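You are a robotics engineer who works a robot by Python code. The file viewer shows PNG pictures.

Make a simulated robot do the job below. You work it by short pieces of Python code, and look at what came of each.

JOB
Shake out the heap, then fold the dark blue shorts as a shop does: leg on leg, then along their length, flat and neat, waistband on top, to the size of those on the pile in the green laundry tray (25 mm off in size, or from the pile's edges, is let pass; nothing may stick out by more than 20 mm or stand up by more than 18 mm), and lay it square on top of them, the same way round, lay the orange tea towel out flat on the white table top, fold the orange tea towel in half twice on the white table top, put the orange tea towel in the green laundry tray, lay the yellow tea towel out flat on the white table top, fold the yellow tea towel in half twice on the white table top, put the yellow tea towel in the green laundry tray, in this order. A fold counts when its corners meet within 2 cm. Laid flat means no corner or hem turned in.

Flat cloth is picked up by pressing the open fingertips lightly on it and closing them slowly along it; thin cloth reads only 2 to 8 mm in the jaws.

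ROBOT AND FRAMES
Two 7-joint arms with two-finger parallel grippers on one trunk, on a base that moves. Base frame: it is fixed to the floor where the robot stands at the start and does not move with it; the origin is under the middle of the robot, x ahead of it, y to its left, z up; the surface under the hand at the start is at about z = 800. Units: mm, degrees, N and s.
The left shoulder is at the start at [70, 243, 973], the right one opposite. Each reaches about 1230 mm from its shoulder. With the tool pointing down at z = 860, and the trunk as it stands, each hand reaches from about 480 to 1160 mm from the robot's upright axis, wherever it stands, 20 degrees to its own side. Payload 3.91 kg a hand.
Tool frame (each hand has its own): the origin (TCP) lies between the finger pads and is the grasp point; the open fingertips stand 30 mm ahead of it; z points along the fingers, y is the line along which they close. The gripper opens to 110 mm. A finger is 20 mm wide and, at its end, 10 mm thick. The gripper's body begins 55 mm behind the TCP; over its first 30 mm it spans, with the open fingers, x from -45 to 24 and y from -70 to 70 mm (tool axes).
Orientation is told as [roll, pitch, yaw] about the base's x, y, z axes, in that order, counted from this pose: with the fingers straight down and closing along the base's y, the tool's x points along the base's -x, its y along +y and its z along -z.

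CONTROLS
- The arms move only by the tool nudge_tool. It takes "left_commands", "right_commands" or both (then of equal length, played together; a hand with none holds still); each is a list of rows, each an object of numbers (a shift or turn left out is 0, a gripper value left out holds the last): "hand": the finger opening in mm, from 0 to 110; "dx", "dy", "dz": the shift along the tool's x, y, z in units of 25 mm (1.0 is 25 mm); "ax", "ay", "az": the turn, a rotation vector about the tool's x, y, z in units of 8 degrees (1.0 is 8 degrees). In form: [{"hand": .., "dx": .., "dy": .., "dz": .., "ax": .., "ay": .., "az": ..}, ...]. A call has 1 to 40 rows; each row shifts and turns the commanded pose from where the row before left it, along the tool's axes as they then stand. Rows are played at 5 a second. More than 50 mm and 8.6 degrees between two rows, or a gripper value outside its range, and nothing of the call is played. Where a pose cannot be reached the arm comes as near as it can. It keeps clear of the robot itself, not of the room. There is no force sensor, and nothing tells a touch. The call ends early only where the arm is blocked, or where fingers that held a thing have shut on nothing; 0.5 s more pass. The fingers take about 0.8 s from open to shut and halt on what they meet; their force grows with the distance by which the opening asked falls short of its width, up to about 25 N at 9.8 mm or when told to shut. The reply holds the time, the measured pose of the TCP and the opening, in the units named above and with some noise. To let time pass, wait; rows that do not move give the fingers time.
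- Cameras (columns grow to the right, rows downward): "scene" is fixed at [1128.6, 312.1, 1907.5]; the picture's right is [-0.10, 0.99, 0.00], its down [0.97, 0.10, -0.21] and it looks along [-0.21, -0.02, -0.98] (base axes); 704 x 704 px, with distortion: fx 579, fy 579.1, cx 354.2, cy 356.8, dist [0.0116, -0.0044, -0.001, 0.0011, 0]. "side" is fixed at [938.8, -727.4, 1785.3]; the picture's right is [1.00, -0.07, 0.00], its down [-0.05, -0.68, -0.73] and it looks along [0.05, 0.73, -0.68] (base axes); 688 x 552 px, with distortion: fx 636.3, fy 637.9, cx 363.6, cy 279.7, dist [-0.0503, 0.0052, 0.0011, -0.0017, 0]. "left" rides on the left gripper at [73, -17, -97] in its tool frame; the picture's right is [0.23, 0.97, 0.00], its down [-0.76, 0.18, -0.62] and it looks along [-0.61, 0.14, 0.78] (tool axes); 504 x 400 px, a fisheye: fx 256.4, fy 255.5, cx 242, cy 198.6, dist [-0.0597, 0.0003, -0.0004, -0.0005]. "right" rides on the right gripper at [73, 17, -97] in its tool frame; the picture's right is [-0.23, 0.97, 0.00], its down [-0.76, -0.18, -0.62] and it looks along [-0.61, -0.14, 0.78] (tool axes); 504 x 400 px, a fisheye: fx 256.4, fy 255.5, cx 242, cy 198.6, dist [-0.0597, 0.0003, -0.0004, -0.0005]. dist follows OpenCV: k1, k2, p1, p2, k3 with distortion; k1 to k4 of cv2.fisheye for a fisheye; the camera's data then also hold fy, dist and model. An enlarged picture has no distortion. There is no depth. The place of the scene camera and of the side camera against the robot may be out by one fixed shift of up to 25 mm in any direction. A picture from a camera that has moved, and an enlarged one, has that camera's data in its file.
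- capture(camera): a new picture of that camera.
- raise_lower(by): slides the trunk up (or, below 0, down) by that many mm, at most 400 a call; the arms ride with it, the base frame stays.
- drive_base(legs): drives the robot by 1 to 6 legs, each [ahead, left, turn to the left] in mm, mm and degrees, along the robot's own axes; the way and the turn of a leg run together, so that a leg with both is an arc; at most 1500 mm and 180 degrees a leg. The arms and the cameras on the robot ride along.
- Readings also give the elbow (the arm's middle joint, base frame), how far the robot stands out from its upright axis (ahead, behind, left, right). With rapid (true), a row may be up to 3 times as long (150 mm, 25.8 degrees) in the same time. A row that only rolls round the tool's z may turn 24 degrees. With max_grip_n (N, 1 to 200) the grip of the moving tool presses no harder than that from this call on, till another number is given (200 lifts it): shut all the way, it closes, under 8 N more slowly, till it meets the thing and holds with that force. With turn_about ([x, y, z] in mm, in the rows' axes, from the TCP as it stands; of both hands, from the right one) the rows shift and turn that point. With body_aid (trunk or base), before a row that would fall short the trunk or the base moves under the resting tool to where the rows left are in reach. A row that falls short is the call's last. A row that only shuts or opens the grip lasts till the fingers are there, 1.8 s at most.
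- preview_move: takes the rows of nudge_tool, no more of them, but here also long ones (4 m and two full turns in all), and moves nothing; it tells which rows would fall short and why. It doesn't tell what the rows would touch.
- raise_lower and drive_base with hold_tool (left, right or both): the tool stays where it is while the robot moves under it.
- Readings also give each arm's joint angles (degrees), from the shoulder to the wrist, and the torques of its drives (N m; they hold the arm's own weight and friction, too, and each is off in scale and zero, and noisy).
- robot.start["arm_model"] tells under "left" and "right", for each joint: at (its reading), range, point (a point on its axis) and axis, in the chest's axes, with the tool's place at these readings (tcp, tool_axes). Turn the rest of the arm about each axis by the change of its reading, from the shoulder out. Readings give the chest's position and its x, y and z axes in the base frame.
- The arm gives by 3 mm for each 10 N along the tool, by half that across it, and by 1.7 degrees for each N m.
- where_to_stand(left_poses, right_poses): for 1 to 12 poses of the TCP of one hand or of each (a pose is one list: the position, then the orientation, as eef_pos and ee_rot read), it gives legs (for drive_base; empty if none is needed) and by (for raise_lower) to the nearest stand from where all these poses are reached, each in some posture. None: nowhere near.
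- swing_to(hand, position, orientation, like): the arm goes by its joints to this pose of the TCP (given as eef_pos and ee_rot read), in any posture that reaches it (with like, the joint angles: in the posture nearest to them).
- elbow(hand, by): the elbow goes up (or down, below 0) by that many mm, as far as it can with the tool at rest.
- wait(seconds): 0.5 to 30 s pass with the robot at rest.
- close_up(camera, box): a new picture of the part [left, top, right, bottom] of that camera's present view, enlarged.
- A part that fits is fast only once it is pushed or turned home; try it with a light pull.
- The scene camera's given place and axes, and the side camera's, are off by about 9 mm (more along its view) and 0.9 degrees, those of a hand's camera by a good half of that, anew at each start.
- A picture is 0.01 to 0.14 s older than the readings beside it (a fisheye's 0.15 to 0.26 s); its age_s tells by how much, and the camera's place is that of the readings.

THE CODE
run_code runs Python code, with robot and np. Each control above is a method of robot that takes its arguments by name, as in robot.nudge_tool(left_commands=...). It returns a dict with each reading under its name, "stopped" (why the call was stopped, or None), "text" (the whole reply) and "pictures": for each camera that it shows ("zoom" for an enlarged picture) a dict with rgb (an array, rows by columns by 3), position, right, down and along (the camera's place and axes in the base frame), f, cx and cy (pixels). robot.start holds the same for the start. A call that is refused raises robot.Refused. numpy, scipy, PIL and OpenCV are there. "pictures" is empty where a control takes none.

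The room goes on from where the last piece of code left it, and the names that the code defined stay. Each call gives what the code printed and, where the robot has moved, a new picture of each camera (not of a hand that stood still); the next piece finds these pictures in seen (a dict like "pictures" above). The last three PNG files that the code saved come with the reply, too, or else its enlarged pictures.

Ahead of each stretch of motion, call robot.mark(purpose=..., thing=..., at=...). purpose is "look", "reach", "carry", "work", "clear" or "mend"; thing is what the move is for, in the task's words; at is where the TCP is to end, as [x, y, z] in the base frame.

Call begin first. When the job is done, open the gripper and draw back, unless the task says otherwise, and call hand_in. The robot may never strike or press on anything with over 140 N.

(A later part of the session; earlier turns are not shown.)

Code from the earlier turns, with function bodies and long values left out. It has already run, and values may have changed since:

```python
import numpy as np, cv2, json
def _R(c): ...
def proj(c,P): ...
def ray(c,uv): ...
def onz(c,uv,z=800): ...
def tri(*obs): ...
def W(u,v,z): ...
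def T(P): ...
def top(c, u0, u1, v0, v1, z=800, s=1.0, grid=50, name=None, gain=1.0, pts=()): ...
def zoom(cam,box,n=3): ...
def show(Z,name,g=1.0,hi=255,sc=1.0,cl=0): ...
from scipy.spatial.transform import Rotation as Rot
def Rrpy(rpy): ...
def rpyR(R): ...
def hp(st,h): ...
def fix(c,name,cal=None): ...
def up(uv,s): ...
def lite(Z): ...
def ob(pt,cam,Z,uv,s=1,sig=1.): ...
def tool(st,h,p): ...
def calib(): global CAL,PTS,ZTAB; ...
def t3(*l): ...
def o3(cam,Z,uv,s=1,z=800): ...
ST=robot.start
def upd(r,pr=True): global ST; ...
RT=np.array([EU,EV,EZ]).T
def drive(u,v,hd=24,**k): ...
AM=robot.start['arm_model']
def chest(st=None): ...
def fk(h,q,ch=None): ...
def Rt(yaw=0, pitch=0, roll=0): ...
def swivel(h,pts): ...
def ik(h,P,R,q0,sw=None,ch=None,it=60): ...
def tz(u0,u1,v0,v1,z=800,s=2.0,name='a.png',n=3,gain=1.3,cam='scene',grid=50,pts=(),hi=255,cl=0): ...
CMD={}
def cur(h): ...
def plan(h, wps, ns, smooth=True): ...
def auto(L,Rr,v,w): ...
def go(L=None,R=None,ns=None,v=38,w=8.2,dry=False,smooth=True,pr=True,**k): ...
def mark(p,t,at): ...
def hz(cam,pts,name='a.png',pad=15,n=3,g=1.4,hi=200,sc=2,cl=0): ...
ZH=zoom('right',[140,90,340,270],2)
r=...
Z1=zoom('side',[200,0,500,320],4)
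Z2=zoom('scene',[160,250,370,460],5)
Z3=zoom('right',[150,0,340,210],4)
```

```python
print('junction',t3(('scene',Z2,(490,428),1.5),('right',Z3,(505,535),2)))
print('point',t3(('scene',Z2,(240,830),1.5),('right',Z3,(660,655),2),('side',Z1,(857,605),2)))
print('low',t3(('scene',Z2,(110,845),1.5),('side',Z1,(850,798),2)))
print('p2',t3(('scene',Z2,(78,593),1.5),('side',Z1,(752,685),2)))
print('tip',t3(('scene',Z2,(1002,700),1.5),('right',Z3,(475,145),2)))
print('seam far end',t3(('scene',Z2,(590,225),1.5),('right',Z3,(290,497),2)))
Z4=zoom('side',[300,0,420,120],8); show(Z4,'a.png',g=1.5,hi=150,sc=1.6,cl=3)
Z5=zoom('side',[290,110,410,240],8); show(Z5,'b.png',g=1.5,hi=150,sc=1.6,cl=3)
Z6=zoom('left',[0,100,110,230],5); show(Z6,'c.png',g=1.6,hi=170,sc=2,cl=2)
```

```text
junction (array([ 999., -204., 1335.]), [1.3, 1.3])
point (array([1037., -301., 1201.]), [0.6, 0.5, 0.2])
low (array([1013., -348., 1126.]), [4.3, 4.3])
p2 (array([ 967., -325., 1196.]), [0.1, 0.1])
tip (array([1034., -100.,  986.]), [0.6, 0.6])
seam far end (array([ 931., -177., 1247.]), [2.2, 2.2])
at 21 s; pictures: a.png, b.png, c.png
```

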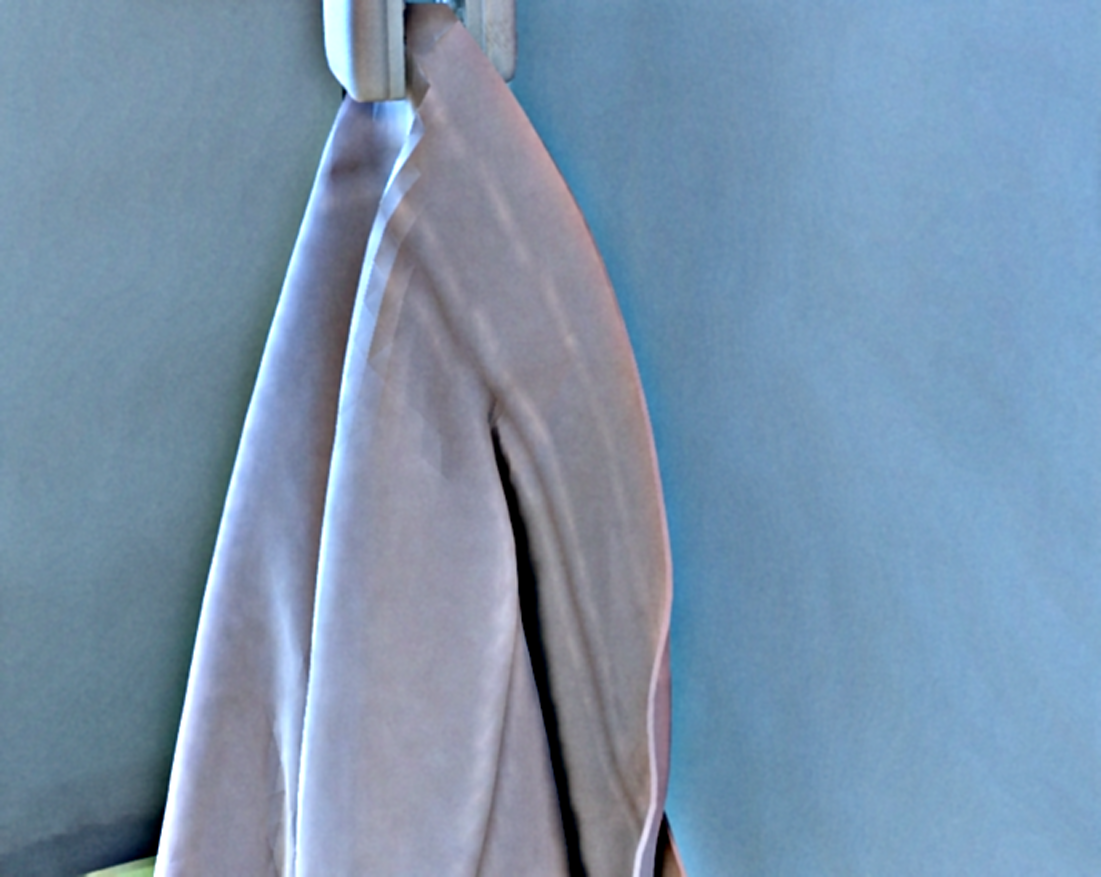

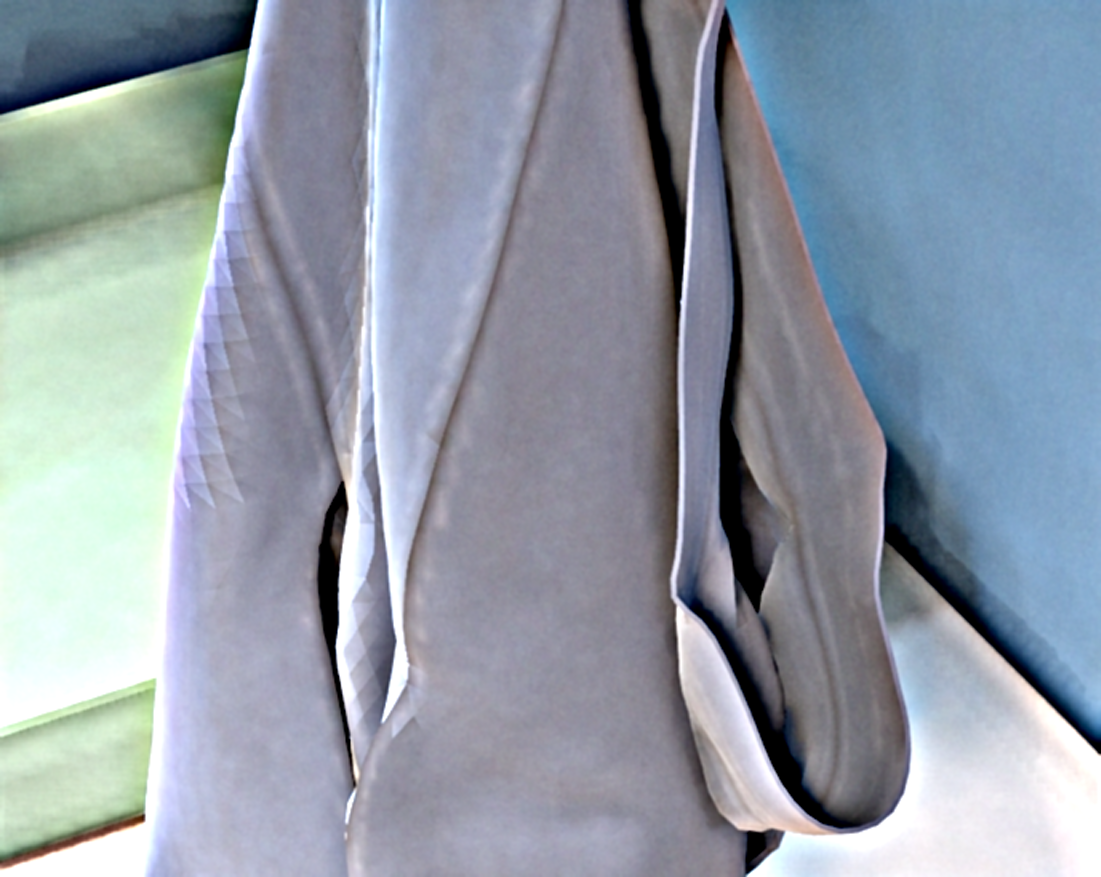

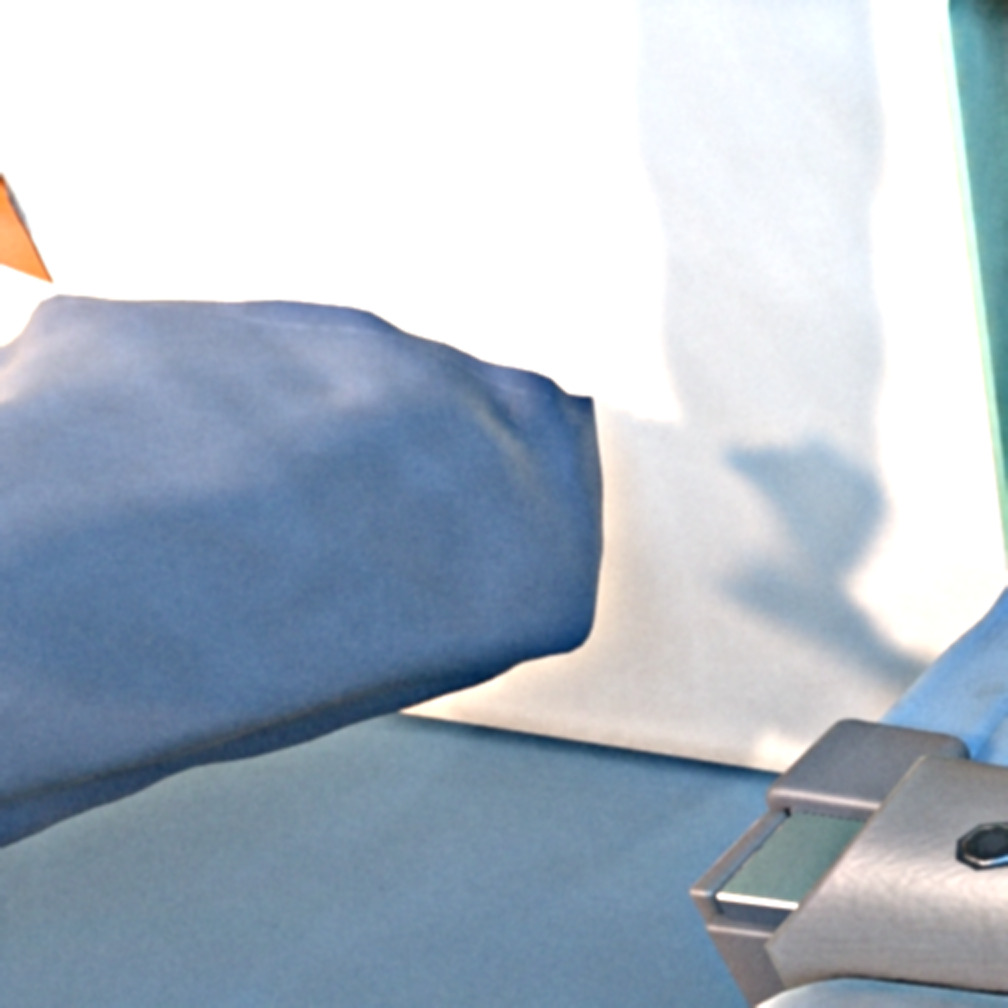

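```python
print('D low line',t3(('scene',Z2,(372,785),1.5),('side',Z5,(790,528),1.6)))
def Rz(zdir,xdir):
    z=np.array(zdir,float);z/=np.linalg.norm(z);x=np.array(xdir,float);x=x-z*(x@z);x/=np.linalg.norm(x); return RT@np.array([x,np.cross(z,x),z]).T
def dirv(az,el): a,e=np.radians([az,el]); return np.array([np.cos(a)*np.cos(e),np.sin(a)*np.cos(e),np.sin(e)])
q0=np.array(ST['left_joint angles'])
Pt=W(800,-110,1400); Rg=Rz(dirv(-30,-15),(0,0,1))
sols=[]
for seed in ([60,30,-40,110,0,60,0],[60,30,-40,110,120,60,-90],[60,30,-40,110,-120,60,90],[60,30,-40,110,0,-60,0]):
  for sw in (160,130,100):
    q,e,pts=ik('left',Pt,Rg,seed,sw)
    if e<.01 and not any(np.abs(q-s).max()<3 for s in sols):
        sols.append(q); path=[fk('left',q0+(q-q0)*t) for t in np.linspace(0,1,11)]
        a,b=path[0][0],path[-1][0]; dev=max(np.linalg.norm(np.cross(p[0]-a,(b-a)/np.linalg.norm(b-a))) for p in path)
        print(sw,q.round(),'elb',T(pts[3]).round(),'dev',round(dev),'max v',round(max(T(p[0])[1] for p in path)),'min elb z',round(min(p[2][3][2] for p in path)))
```

```text
D low line (array([1029., -273., 1161.]), [0.9, 0.9])
160 [  59.    9.  -16.  131. -147.  103.   20.] elb [676. 134. 974.] dev 337 max v 411 min elb z 974
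130 [  70.   33.  -35.  131. -135.   85.   42.] elb [ 649.  335. 1094.] dev 427 max v 432 min elb z 1094
100 [  97.   49.  -67.  131. -130.   64.   61.] elb [ 570.  449. 1285.] dev 550 max v 445 min elb z 1285
160 [  59.    9.  -16.  131.   33. -103. -160.] elb [676. 134. 974.] dev 458 max v 533 min elb z 974
130 [  70.   33.  -35.  131.   45.  -85. -138.] elb [ 648.  335. 1094.] dev 567 max v 546 min elb z 1094
100 [  97.   50.  -67.  131.   50.  -64. -119.] elb [ 570.  449. 1285.] dev 705 max v 532 min elb z 1285
at 21 s; pictures: none, as the robot has not moved
```

```python
mark('reach','dark blue shorts',(706,300,1304))
r=drive(130,-300); CMD.clear()
for tgt in [((780,120,1400),Rz(dirv(0,-45),(-1,0,-1))),((780,120,1400),Rz(dirv(20,0),(0,1,0))),((780,-120,1400),Rz(dirv(-30,-15),(0,0,1)))]:
    go(L=[(tgt[0],tgt[1],50)],dry=True)
```

```text
left [ 712.2  291.2 1304.3] rpy(table) [0.  0.4 0. ] gap 109.9 q [103 -18  72 109  71 106  84] elb [ 710. -187. 1354.]
right [ 978.7 -351.2 1481.7] rpy(table) [ 1.000e-01  0.000e+00 -1.008e+02] gap 10.7 q [ 132   18 -110   67  -52  100  -34] elb [ 600. -678. 1564.]
base [ 128. -300.] 24.2 chest z 1222.7 t 23.1
rows [6] max step 34.6
left hand would fall short: row 3, 4, 5, 6 (row 3: the arm would meet the robot's body; short by 32.0 mm and 7.0 degrees; another posture of the arm reaches the last pose; with body_aid the robot looks for a place from which the rows are in reach)
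rows [14] max step 14.8
every row is in reach
rows [20] max step 21.4
left hand would fall short: row 4, 5, 6, 7, 8, 9, 10, 11, 12, 13, 14, 15, 16 (row 4: the arm would meet the robot's body; short by 9.0 mm and 3.0 degrees; another posture of the arm reaches the last pose; with body_aid the robot looks for a place from which the rows are in reach)
at 23 s; pictures: scene, right, left, side
```

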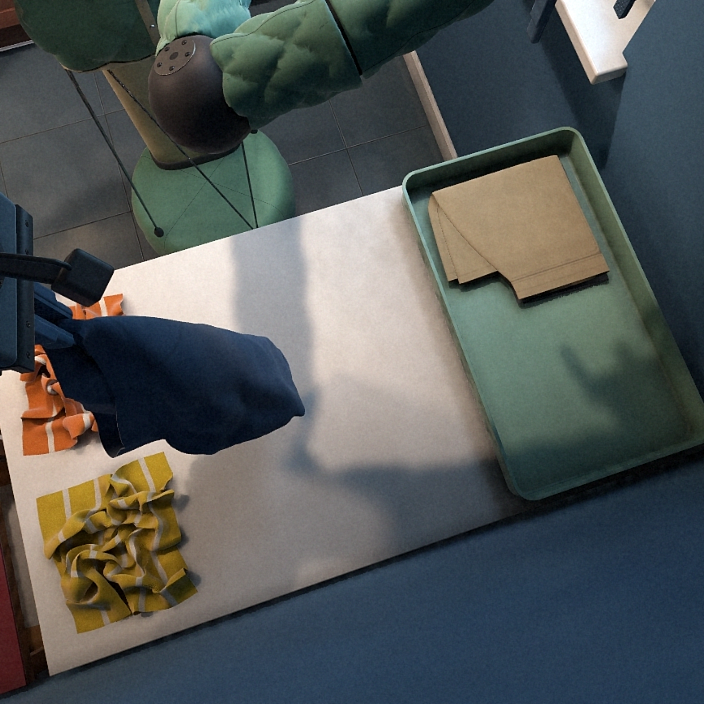

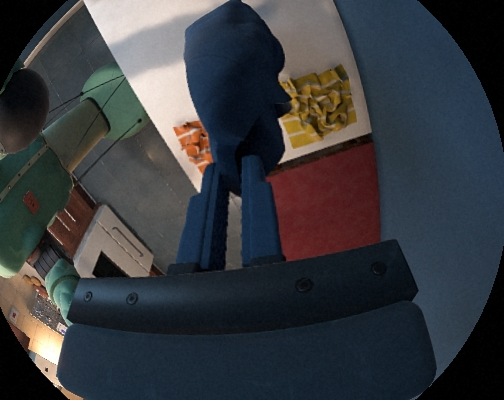

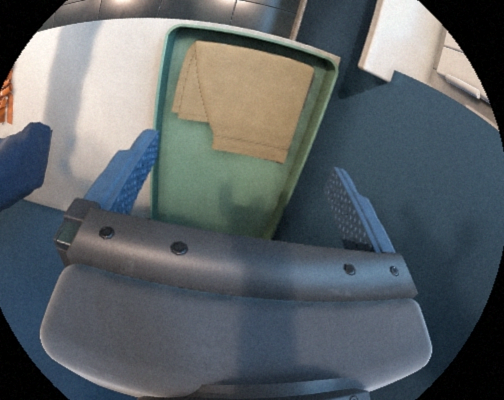

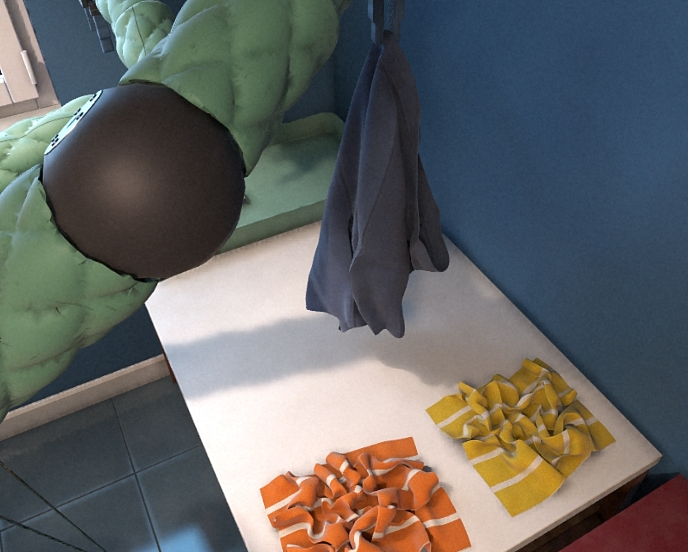

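```python
Pt=W(790,-170,1440); Rg=Rz(dirv(-30,-15),(0,0,1))
q,e,pts=ik('left',Pt,Rg,[70,33,-35,131,-135,85,42],115); print(q.round(),e,T(pts[3]).round())
mark('reach','dark blue shorts',T(Pt))
try:
    r=upd(robot.swing_to(hand='left',position=[float(a) for a in Pt],orientation=[float(a) for a in rpyR(Rg)],like=[float(a) for a in q])); CMD.clear()
except robot.Refused as ex: print('refused',ex)
```

```text
[  85.   50.  -47.  131. -123.   72.   49.] 1.0587330168140504e-05 [ 576.  337. 1216.]
refused it found no way there; nothing moved
at 24 s; pictures: scene, side
```

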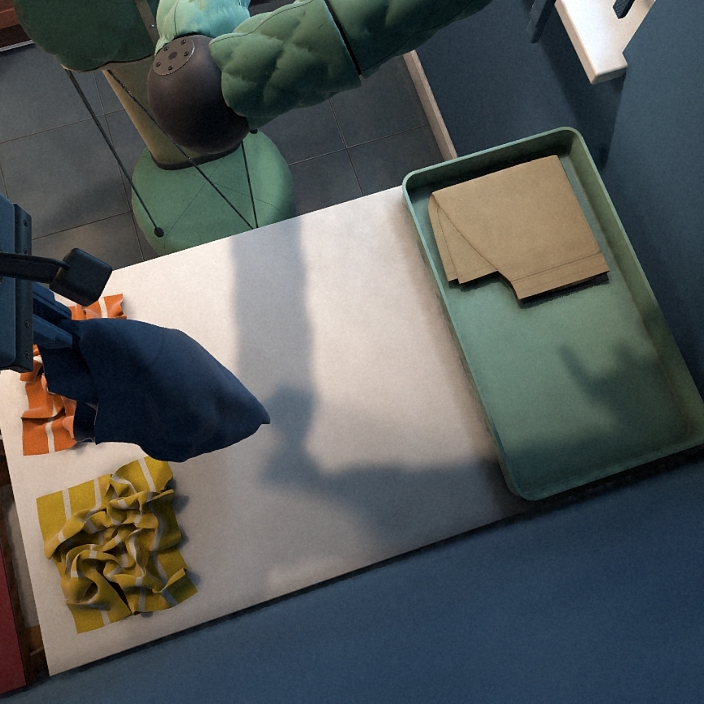

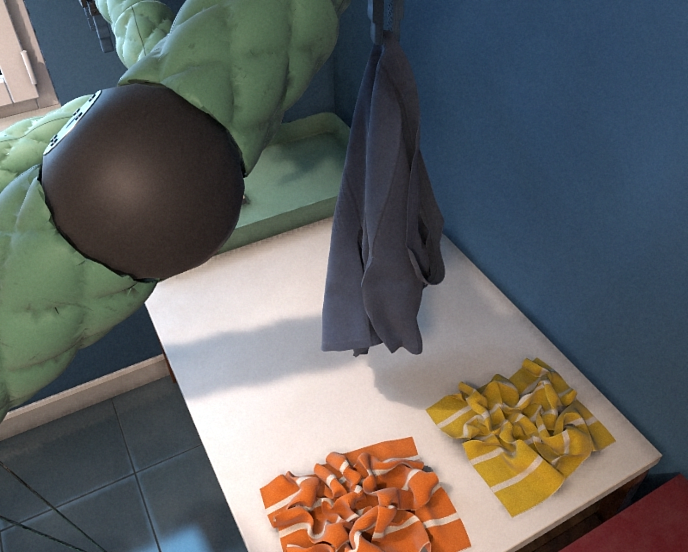

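```python
def fkb(h,Q,ch=None):
    m=AM[h]; n=len(Q); R=np.tile(np.eye(3),(n,1,1)); t=np.zeros((n,3)); pts=[]
    for i in range(7):
        p=np.array(m['point'][i]); a=np.array(m['axis'][i]); a=a/np.linalg.norm(a); pts.append(R@p+t)
        Ri=Rot.from_rotvec(np.outer(np.radians(Q[:,i]-m['at'][i]),a)).as_matrix(); t=np.einsum('nij,nj->ni',R,p-Ri@p)+t; R=R@Ri
    c,C=ch or chest(); return ((R@np.array(m['tcp'])+t)@C.T+c)@RT,(np.stack(pts,1)@C.T+c)@RT
from scipy.optimize import minimize
q0=np.array(ST['left_joint angles']); qT=q.copy(); tt=np.linspace(0,1,13)[:,None]; lo,hi=np.array(AM['left']['range']).T
def leg(a,b):
    P,pts=fkb('left',a+(b-a)*tt); d=P[-1]-P[0]; s=np.clip((P-P[0])@d/(d@d+1e-9),0,1); dev=np.linalg.norm(P-P[0]-s[:,None]*d,axis=1).max()
    return dev,min(P[0,2],P[-1,2])-P[:,2].min(),np.linalg.norm(np.diff(P,axis=0),axis=1).sum(),max(P[:,1].max(),pts[:,5,1].max()),P,pts
def cost(x):
    c=0
    for a,b in((q0,x),(x,qT)):
        dev,sink,ln,mv,P,pts=leg(a,b); c+=ln+10*max(0,dev-160)+10*max(0,sink-25)+10*max(0,mv-360)+10*max(0,P[:,0].max()-1120)+5*max(0,P[:,2].max()-1750)+10*max(0,-60-pts[:,3,1][pts[:,3,2]>1150].min(initial=0)-130)+2*np.abs(b-a).max()
    return c
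rng=np.random.default_rng(0); best=[]
for k in range(14):
    x=np.clip((q0+qT)/2+rng.normal(0,25,7)-[0,0,0,20,0,40,0],lo+5,hi-5); s=minimize(cost,x,method='Powell',bounds=list(zip(lo+8,hi-8)),options=dict(maxfev=2500,xtol=.5,ftol=1e-3)); best.append((s.fun,s.x))
best.sort(key=lambda a:a[0])
for f,x in best[:5]: print(round(f),x.round(),np.round(leg(q0,x)[:4]),np.round(leg(x,qT)[:4]),leg(q0,x)[4][-1].round(),leg(q0,x)[5][-1,3].round())
```

```text
code24:20: OptimizeWarning: Initial guess is not within the specified bounds
  x=np.clip((q0+qT)/2+rng.normal(0,25,7)-[0,0,0,20,0,40,0],lo+5,hi-5); s=minimize(cost,x,method='Powell',bounds=list(zip(lo+8,hi-8)),options=dict(maxfev=2500,xtol=.5,ftol=1e-3)); best.append((s.fun,s.x))
1152 [ 44.   3.  24.  93. -11. 107. 161.] [ 69.   0. 342. 316.] [ 57.   0. 423. 189.] [ 779.  124. 1270.] [604. -17. 860.]
1155 [ 42.   3.  25.  94. -10. 106. 162.] [ 70.   0. 335. 318.] [ 51.   0. 432. 203.] [ 774.  136. 1247.] [587.  -9. 842.]
1158 [ 45.   3.  24.  93.  -9. 105. 161.] [ 71.   0. 337. 318.] [ 66.   0. 434. 190.] [ 777.  132. 1287.] [612. -15. 869.]
1162 [ 47.   5.  18.  93. -12. 106. 154.] [ 97.   0. 411. 318.] [ 45.   0. 364. 156.] [ 790.   84. 1314.] [620.   3. 882.]
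1165 [ 49.   3.  23.  91. -12. 105. 157.] [ 84.   0. 368. 317.] [ 70.   0. 409. 174.] [ 793.  112. 1323.] [634. -19. 896.]
at 24 s; pictures: none, as the robot has not moved
```

```python
def cost(x):
    c=0
    for a,b in((q0,x),(x,qT)):
        dev,sink,ln,mv,P,pts=leg(a,b); c+=ln+10*max(0,dev-165)+10*max(0,sink-25)+10*max(0,mv-360)+10*max(0,P[:,0].max()-1120)+5*max(0,P[:,2].max()-1750)+2*np.abs(b-a).max()+1.0*np.abs(b-a)[4:].sum()+10*max(0,945-pts[:,3,2].min())+3*max(0,x[5]-70)
    return c
best=[]
for k in range(14):
    x=np.clip((q0+qT)/2+rng.normal(0,20,7)-[0,0,0,20,0,40,0],lo+10,hi-10); s=minimize(cost,x,method='Powell',bounds=list(zip(lo+8,hi-8)),options=dict(maxfev=2500,xtol=.5,ftol=1e-3)); best.append((s.fun,s.x))
best.sort(key=lambda a:a[0])
for f,x in best[:6]: print(round(f),x.round(),np.round(leg(q0,x)[:4]),np.round(leg(x,qT)[:4]),leg(q0,x)[4][-1].round(),leg(q0,x)[5][-1,3].round(),(RT.T@fk('left',x)[1][:,2]).round(2))
```

```text
1635 [ 55.  -9.  23. 100. -18.  72.  84.] [129.   0. 465. 315.] [161.   0. 509.  69.] [ 786.   56. 1478.] [ 664. -130.  945.] [-0.65 -0.06  0.76]
1636 [ 55.  -8.  22. 100. -18.  73.  84.] [131.   0. 470. 316.] [156.   0. 498.  72.] [ 788.   55. 1477.] [ 665. -121.  945.] [-0.66 -0.09  0.75]
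1636 [ 55. -10.  24.  99. -18.  74.  84.] [118.   0. 441. 313.] [161.   0. 519.  71.] [ 795.   64. 1463.] [ 663. -140.  947.] [-0.66 -0.04  0.75]
1636 [ 55. -10.  25. 100. -18.  73.  84.] [122.   0. 439. 315.] [165.   0. 526.  85.] [ 780.   74. 1468.] [ 664. -132.  946.] [-0.67 -0.05  0.74]
1637 [ 55.  -7.  20. 100. -19.  72.  84.] [140.   0. 495. 317.] [153.   0. 481.  64.] [ 788.   41. 1488.] [ 666. -115.  945.] [-0.64 -0.12  0.76]
1638 [ 54. -14.  19. 100. -23.  72.  84.] [128.   0. 510. 305.] [159.   0. 468.  -5.] [ 800.  -19. 1481.] [ 654. -177.  945.] [-0.63 -0.06  0.78]
at 24 s; pictures: none, as the robot has not moved
```

```python
def swing(h,P,R,q):
    r=upd(robot.swing_to(hand=h,position=[float(a) for a in P],orientation=[float(a) for a in rpyR(R)],like=[float(a) for a in q])); CMD.pop(h,None); return r
qv=np.array([56,-8,22,100,-18,72,84.]); Pv,Rv,_,_=fk('left',qv)
mark('reach','dark blue shorts',T(Pt))
try:
    swing('left',Pv,Rv,qv); swing('left',Pt,Rg,qT)
except robot.Refused as ex: print('refused',ex)
```

```text
refused it found no way there; nothing moved
at 24 s; pictures: scene, side
```

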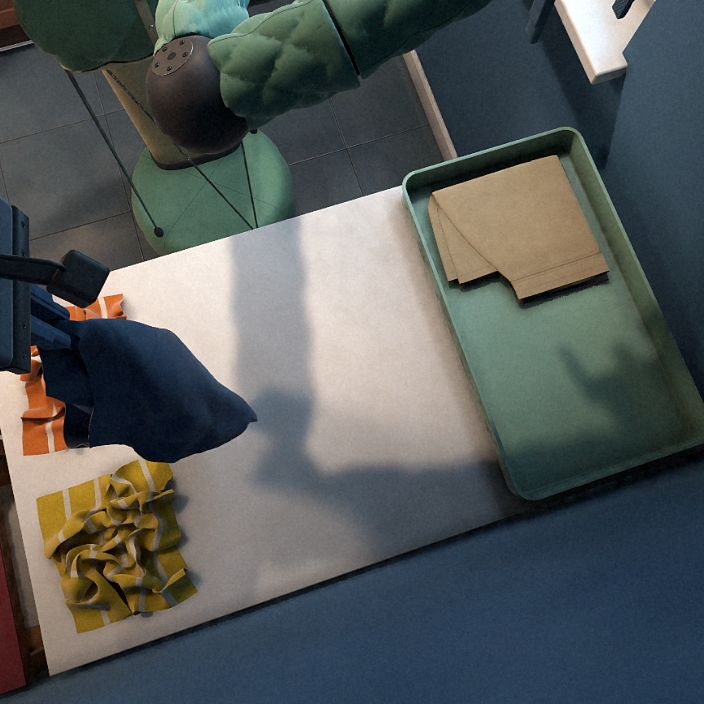

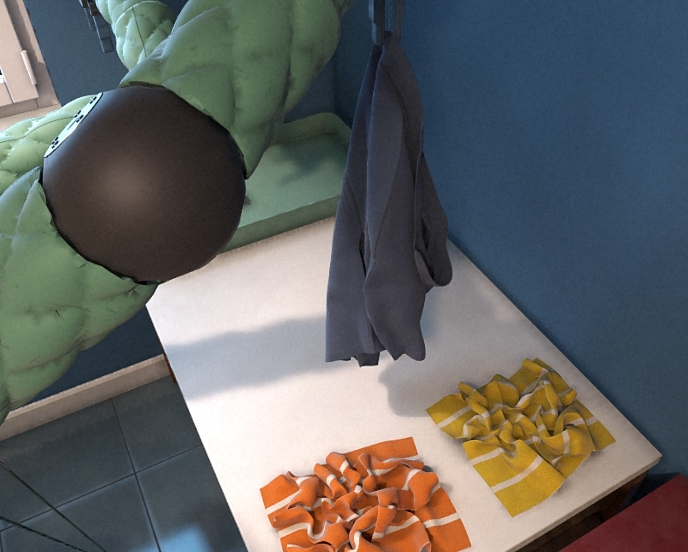

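```python
from scipy.interpolate import CubicSpline
def jpath(h,qs,n):
    cs=CubicSpline(np.linspace(0,1,len(qs)),np.array(qs),bc_type='natural'); Q=cs(np.linspace(0,1,n+1)); off=cur(h)[0]-fk(h,Q[0])[0]
    return [(T(fk(h,q)[0]+off*(1-i/n)),fk(h,q)[1],None) for i,q in enumerate(Q)][1:]
def rows_of(h,wps):
    rows,end,pp=plan(h,wps,[1]*len(wps),False); return rows,max(25*np.linalg.norm([r['dx'],r['dy'],r['dz']]) for r in rows),max(8*np.linalg.norm([r['ax'],r['ay'],r['az']]) for r in rows)
for qv in ([56,-8,22,100,-18,72,84.],[62,5,10,90,-20,40,70.],[70,10,5,75,-25,25,65.]):
    wps=jpath('left',[q0,qv,qT],30); rows,ms,mw=rows_of('left',wps); print(qv,round(ms),round(mw,1),np.round(wps[14][0])); print(robot.preview_move(left_commands=rows)['text'])
```

```text
[56, -8, 22, 100, -18, 72, 84.0] 45 13.6 [ 787.   57. 1485.]
every row is in reach
[62, 5, 10, 90, -20, 40, 70.0] 50 13.9 [ 930.   60. 1606.]
every row is in reach
[70, 10, 5, 75, -25, 25, 65.0] 62 16.0 [1072.   87. 1645.]
every row is in reach
at 27 s; pictures: scene, side
```

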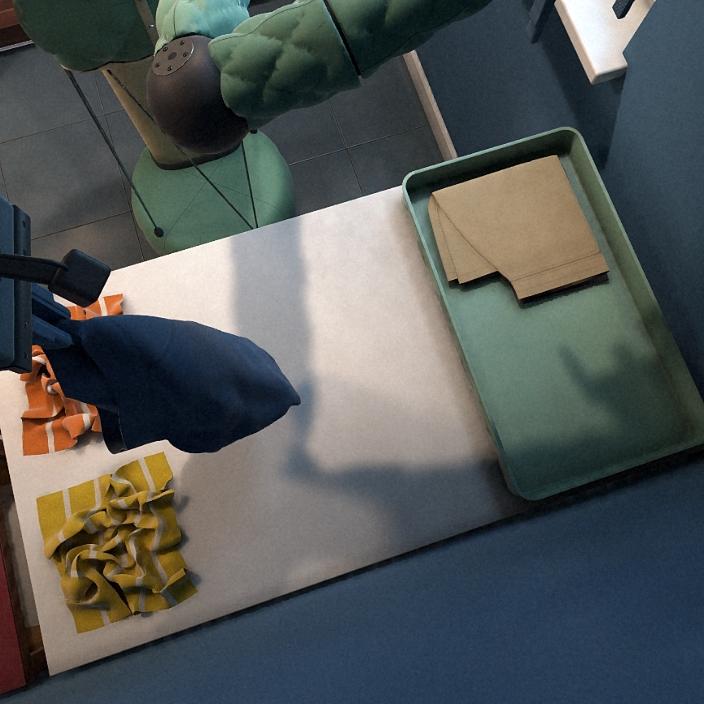

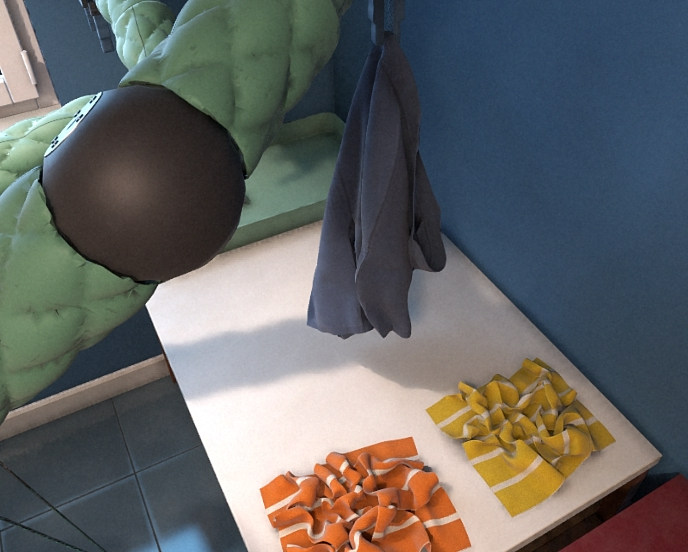

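```python
wps=jpath('left',[q0,[62,5,10,90,-20,40,70.],qT],52); rows,ms,mw=rows_of('left',wps); print(ms,mw)
sh=np.array([198,-57,1222.]); zmin=[]
for p,R,_ in wps:
    w=T(W(*p)-190*R[:,2]); d=np.linalg.norm(w-sh); n=(w-sh)/d; a=(545**2-500**2+d*d)/2/d; rr=np.sqrt(545**2-a*a); zmin.append(sh[2]+a*n[2]-rr*np.sqrt(1-n[2]**2))
print(np.round(zmin[::3]))
mark('reach','dark blue shorts',T(Pt))
r=go(L=wps[:26],ns=[1]*26,smooth=False)
```

```text
29.178785208606612 8.043285656993664
[1014. 1026. 1033. 1034. 1030. 1023. 1015. 1008. 1003. 1002. 1005. 1011.
 1017. 1021. 1022. 1018. 1008.  993.]
left [ 927.6   60.1 1606.9] rpy(table) [168.4   1.1 136.3] gap 109.9 q [ 62   9   6  91 -10  38  63] elb [ 688.   33. 1002.]
right [ 977.7 -348.8 1481.8] rpy(table) [ 2.000e-01 -1.000e-01 -1.008e+02] gap 10.7 q [ 132   18 -110   68  -52  100  -33] elb [ 599. -678. 1564.]
base [ 127. -300.] 24.2 chest z 1222.2 t 33.2
at 33 s; pictures: scene, left, side
```

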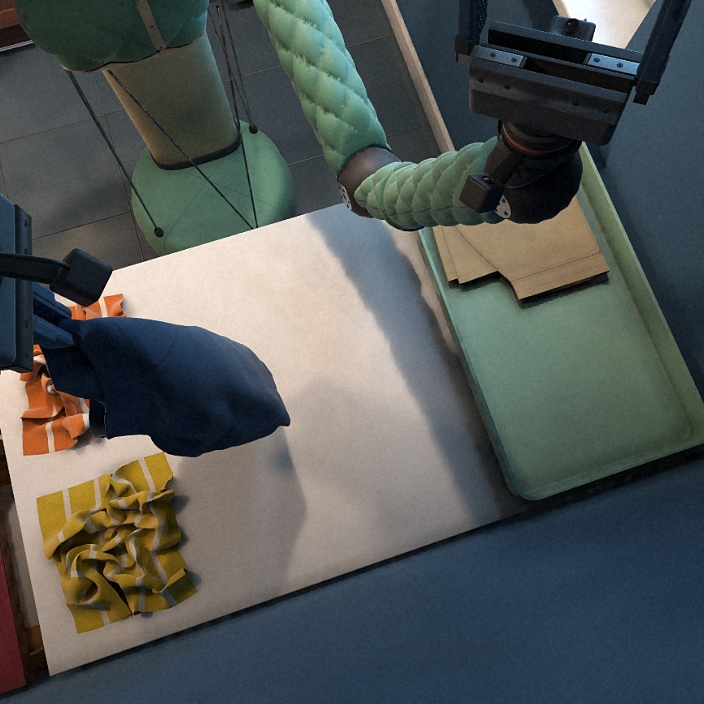

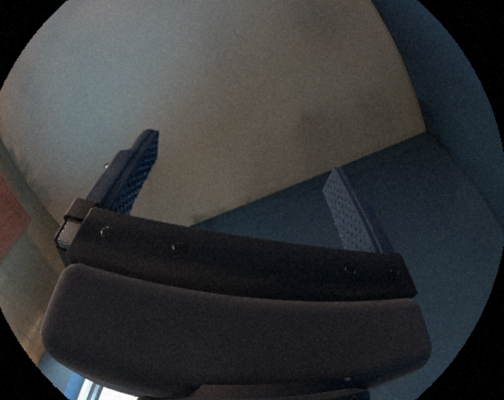

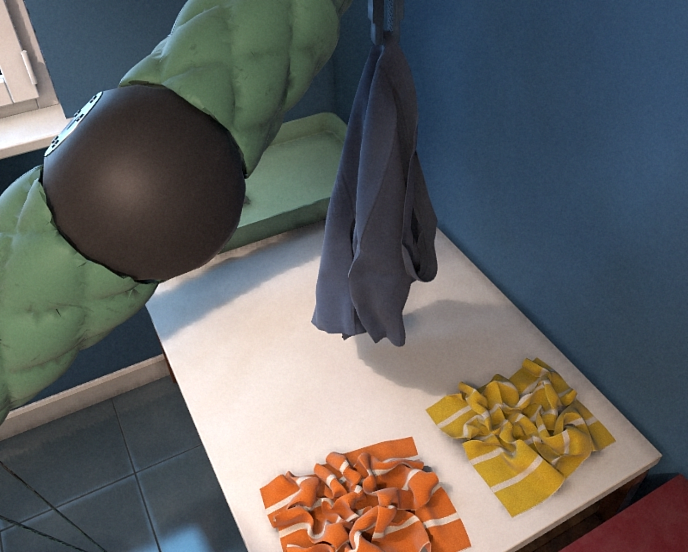

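```python
L=[(p,R,110-(110-50)*(i+1)/26) for i,(p,R,_) in enumerate(wps[26:])]
P0=T(cur('right')[0]); ss=(1-np.cos(np.pi*np.arange(1,27)/26))/2*0.9+0.1*np.arange(1,27)/26
Rr=[(P0+(np.array([950,-305,1482])-P0)*s,Rt(-100.8-135*s),None) for s in ss]
r=go(L=L,R=Rr,ns=[1]*26,smooth=False)
```

```text
left [ 787.6 -169.5 1442. ] rpy(table) [-1.00e-01  7.51e+01  1.50e+02] gap 50.3 q [  99   55  -62  131 -121   64   56] elb [ 531.  368. 1292.]
right [ 949.5 -305.9 1482.4] rpy(table) [ -0.2  -0.3 124.5] gap 3.3 q [ 142   12 -127   70  -36   91   97] elb [ 548. -626. 1632.]
base [ 127. -300.] 24.3 chest z 1223.1 t 42.4
at 42 s; pictures: scene, right, left, side
```

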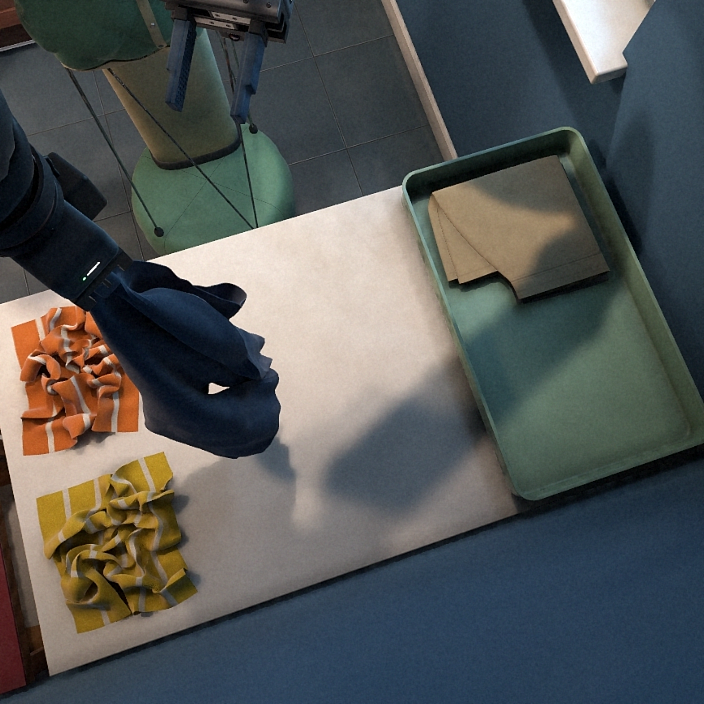

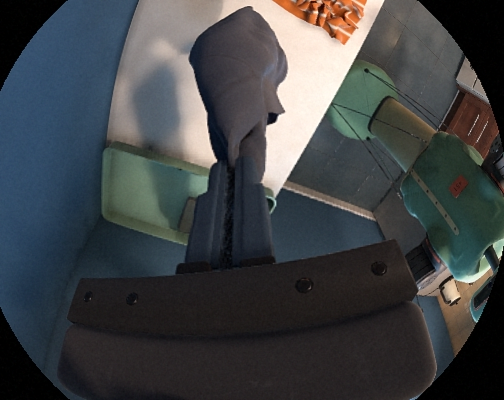

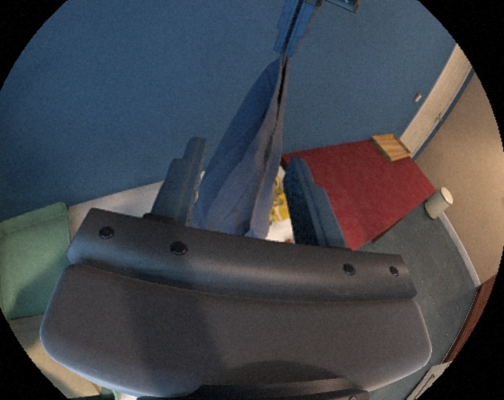

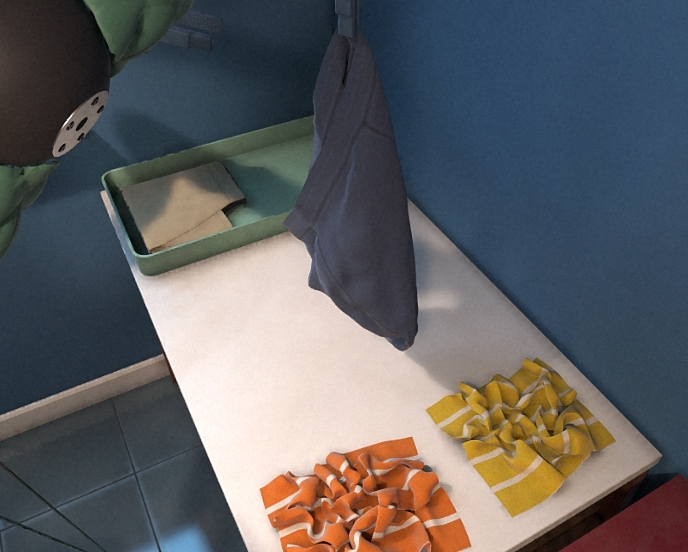

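```python
Z1=zoom('left',[190,20,350,200],2); show(Z1,'a.png',g=1.6,hi=150,sc=2.2,cl=2.5)
Z2=zoom('scene',[90,230,260,400],3); show(Z2,'b.png',g=2,hi=110,sc=1.5,cl=2)
Z3=zoom('side',[250,0,450,250],3); show(Z3,'c.png',g=1.7,hi=140,sc=2,cl=2.5)
```

```text
at 48 s; pictures: a.png, b.png, c.png
```

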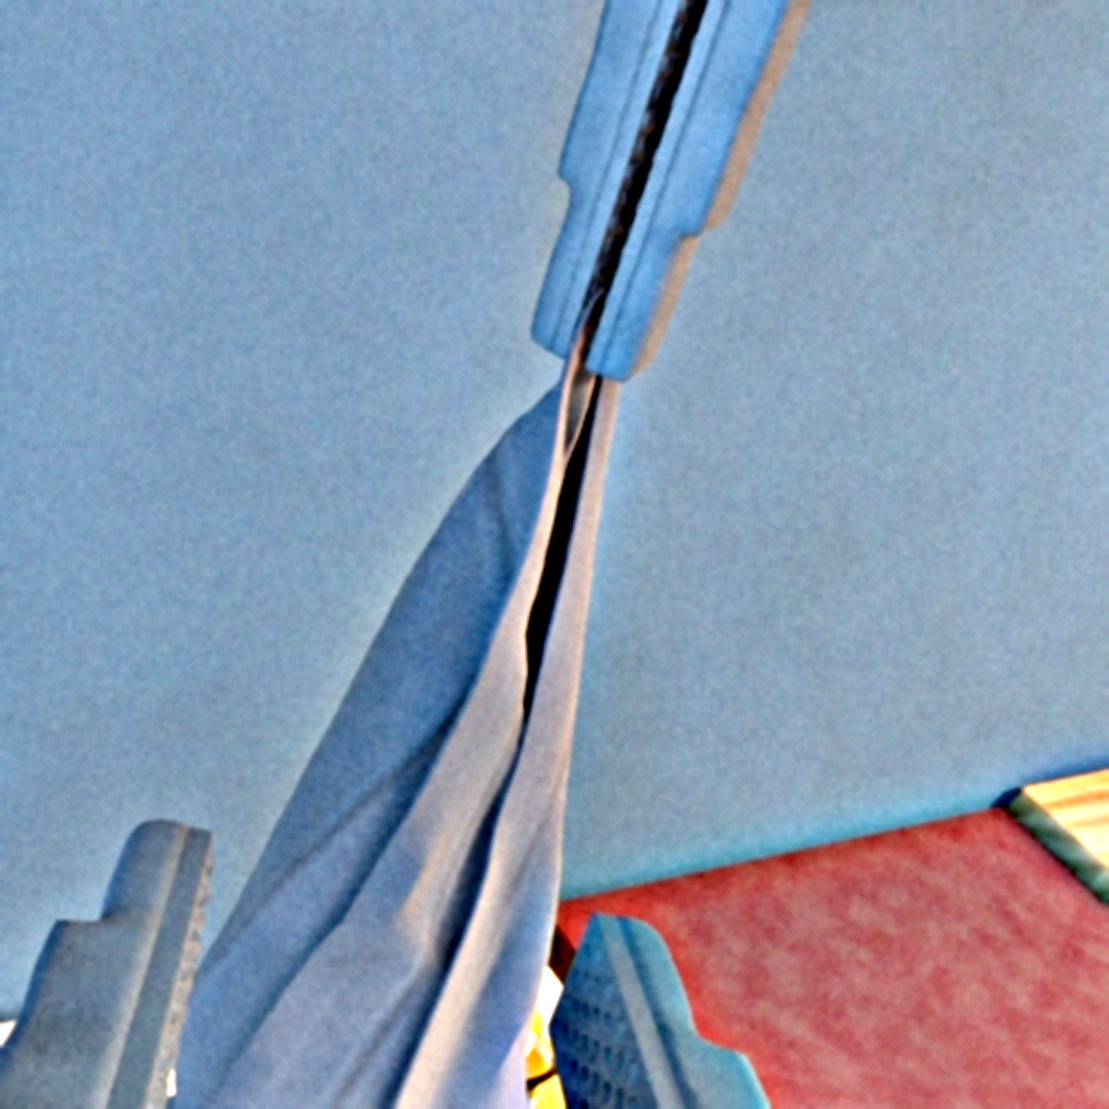

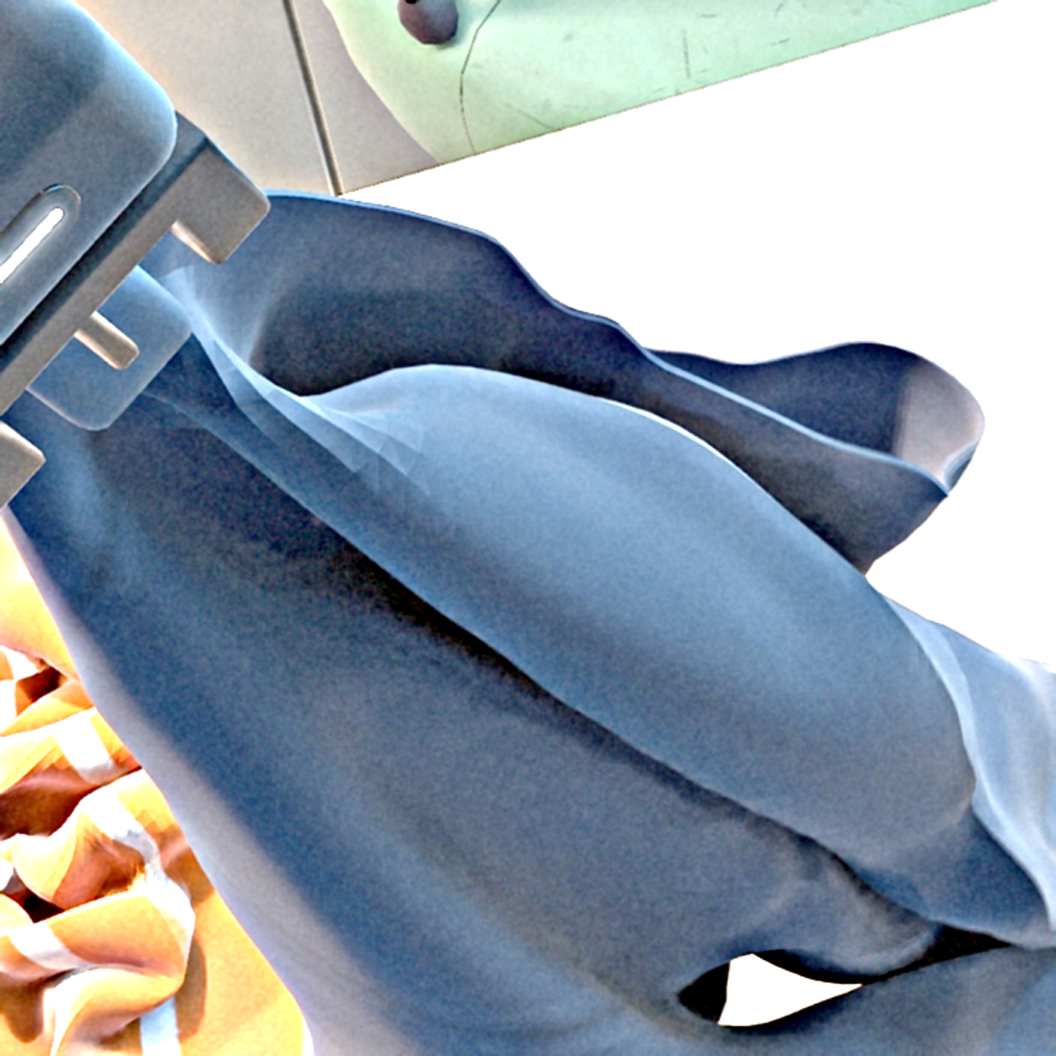

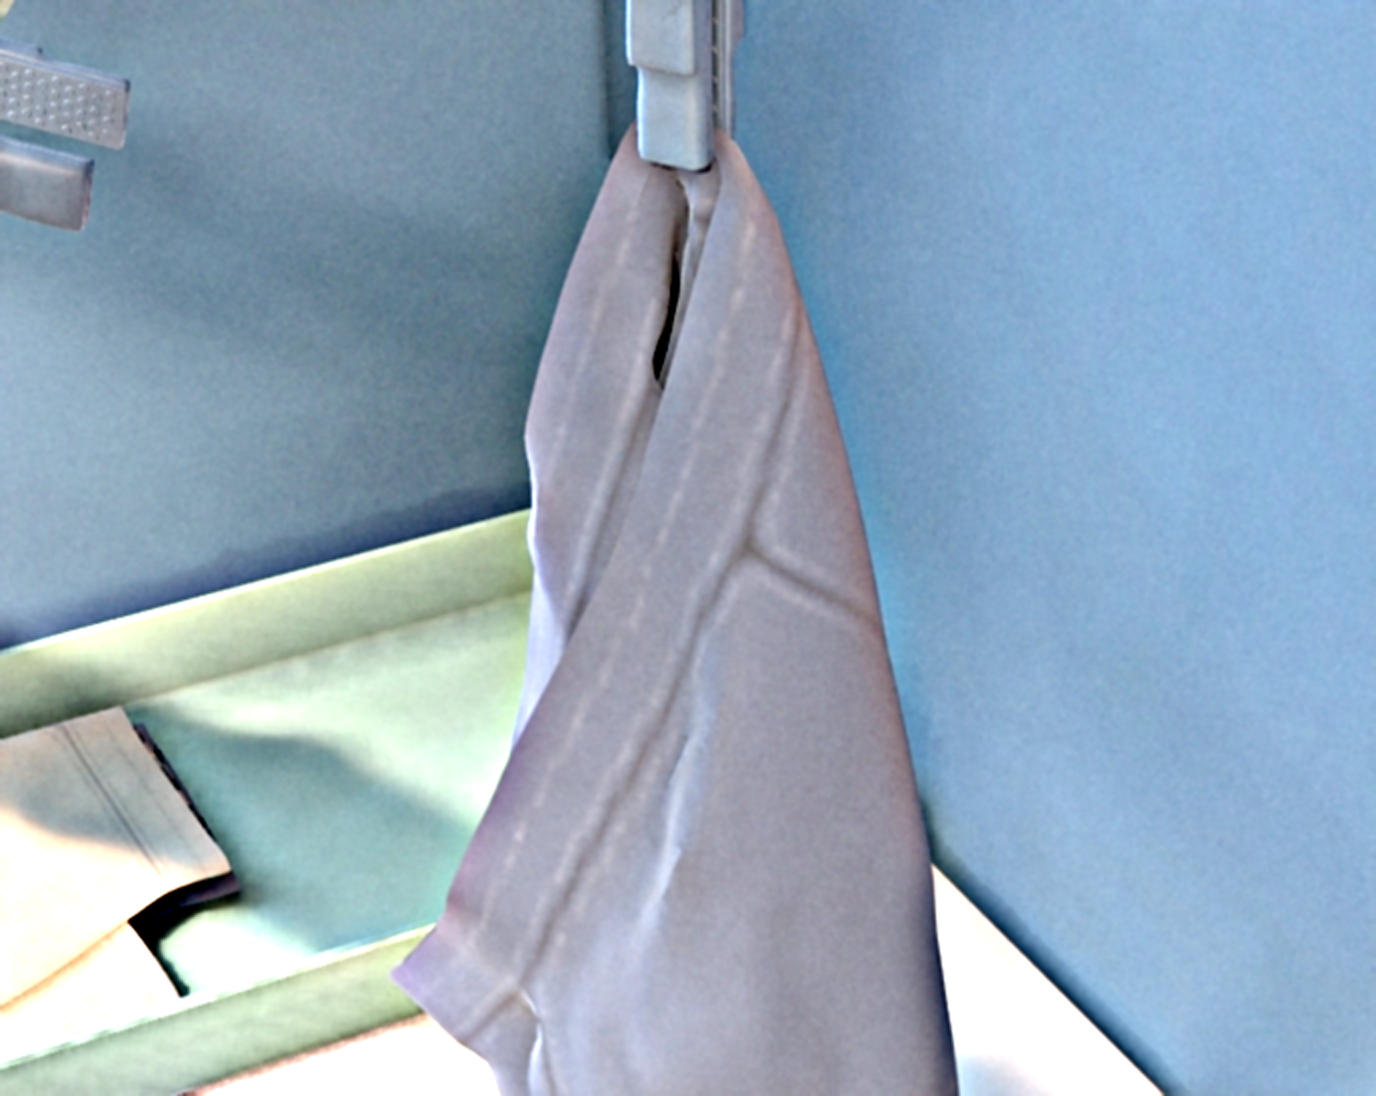

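```python
def along(camA,ZA_,uvA,sA,camB,ZB_,poly,sB):
    poly=np.array(poly,float); best=None
    for a,b in zip(poly[:-1],poly[1:]):
        for t in np.linspace(0,1,25):
            P,e=tri((fix(ZA_,camA),up(uvA,sA)),(fix(ZB_,camB),up(a+(b-a)*t,sB)))
            if best is None or e[0]<best[1]: best=(T(P).round(1),e[0],(a+(b-a)*t).round())
    return best
pl=[(575,340),(563,390),(555,480),(537,570),(527,635),(525,710),(510,790)]
ps=[(200,195),(270,192),(380,205),(490,237),(550,295),(615,322),(650,355),(800,425),(945,490)]
for p in [(600,185),(572,262),(548,345),(525,440),(535,500)]:
    print(p,along('side',Z3,p,2,'left',Z1,pl,2.2),along('side',Z3,p,2,'scene',Z2,ps,1.5))
print('junction',along('side',Z3,(655,380),2,'scene',Z2,[(250,370),(290,395),(340,390),(430,365)],1.5))
print('junction L',t3(('side',Z3,(655,380),2),('left',Z1,(515,585),2.2)))
print('D side edge',along('side',Z3,(665,380),2,'left',Z1,[(600,380),(585,480),(550,620),(520,760),(480,900)],2.2))
print(proj(fix(Z3,'side'),tool(ST,'right',(0,0,30)))*2,proj(fix(Z1,'left'),tool(ST,'right',(0,0,30)))*2.2,proj(fix(Z3,'side'),tool(ST,'left',(0,-25,30)))*2)
```

```text
(600, 185) (array([ 929.7, -284.9, 1437.6]), 0.2, array([556., 465.])) (array([ 930.9, -282.4, 1436.2]), 0.0, array([264., 192.]))
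(572, 262) (array([ 920.4, -282.4, 1414.6]), 0.1, array([534., 589.])) (array([ 924.3, -274.3, 1410.3]), 0.2, array([371., 204.]))
(548, 345) (array([ 910.4, -283.3, 1390.3]), 0.1, array([525., 707.])) (array([ 913.2, -278.6, 1387.4]), 0.6, array([375., 204.]))
(525, 440) (array([ 903. , -285.1, 1364.9]), 4.4, array([510., 790.])) (array([ 900.6, -284.5, 1361.1]), 0.4, array([375., 204.]))
(535, 500) (array([ 906.1, -293.3, 1353. ]), 10.8, array([510., 790.])) (array([ 909.4, -268.3, 1330.2]), 0.0, array([542., 288.]))
junction (array([ 937.4, -300.9, 1380.2]), 0.9, array([290., 395.]))
junction L (array([ 943., -303., 1389.]), [10.1, 10.1])
D side edge (array([ 938. , -308.7, 1383.3]), 0.1, array([542., 655.]))
[689.31405935 146.77984968] [608.39089521 350.58011612] [131.42060809 118.78620218]
at 48 s; pictures: none, as the robot has not moved
```

```python
ob(tool(ST,'right',(0,0,30)),'left',Z1,(583,362),2.2,3); ob(tool(ST,'right',(0,-11.6,30)) if proj(fix(Z3,'side'),tool(ST,'right',(0,-11.6,30)))[1]>proj(fix(Z3,'side'),tool(ST,'right',(0,11.6,30)))[1] else tool(ST,'right',(0,11.6,30)),'side',Z3,(672,168),2,2)
E=np.array([911,-280,1390.]); d=dirv(-36,-16); Rg=Rz(d,(0,0,1))
mark('reach','dark blue shorts',E-4*d)
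r=go(L=[(E-55*d,Rg,38)],v=28)
Z1=zoom('left',[160,40,340,220],1); show(Z1,'a.png',g=1.6,hi=150,sc=2.2,cl=2)
Z3=zoom('side',[220,0,400,150],2); show(Z3,'c.png',g=1.7,hi=140,sc=1.6,cl=2.5)
print(proj(fix(Z1,'left'),W(*E))*2.2,proj(fix(Z3,'side'),W(*E))*1.6)
for k in(-30,0,30,55): print(k,[(proj(fix(Z1,'left'),tool(ST,'left',(0,y,30+k)))*2.2).round() for y in(-19,0,19)])
```

```text
left [ 866.6 -248.8 1406.5] rpy(table) [  0.2  74.  144.1] gap 37.4 q [  95   46  -65  123 -125   58   51] elb [ 600.  306. 1273.]
right [ 950.4 -306.7 1481.5] rpy(table) [ -0.2  -0.3 124.5] gap 3.3 q [ 142   12 -127   70  -36   92   97] elb [ 547. -625. 1632.]
base [ 127. -300.] 24.2 chest z 1222.6 t 49.6
[508.64417504 729.10039048] [593.10405285 451.38338416]
-30 [array([342., 937.]), array([523., 969.]), array([ 696., 1001.])]
0 [array([367., 792.]), array([519., 822.]), array([666., 851.])]
30 [array([385., 687.]), array([516., 714.]), array([644., 741.])]
55 [array([396., 618.]), array([515., 644.]), array([630., 669.])]
at 51 s; pictures: scene, left, side, a.png, c.png
```

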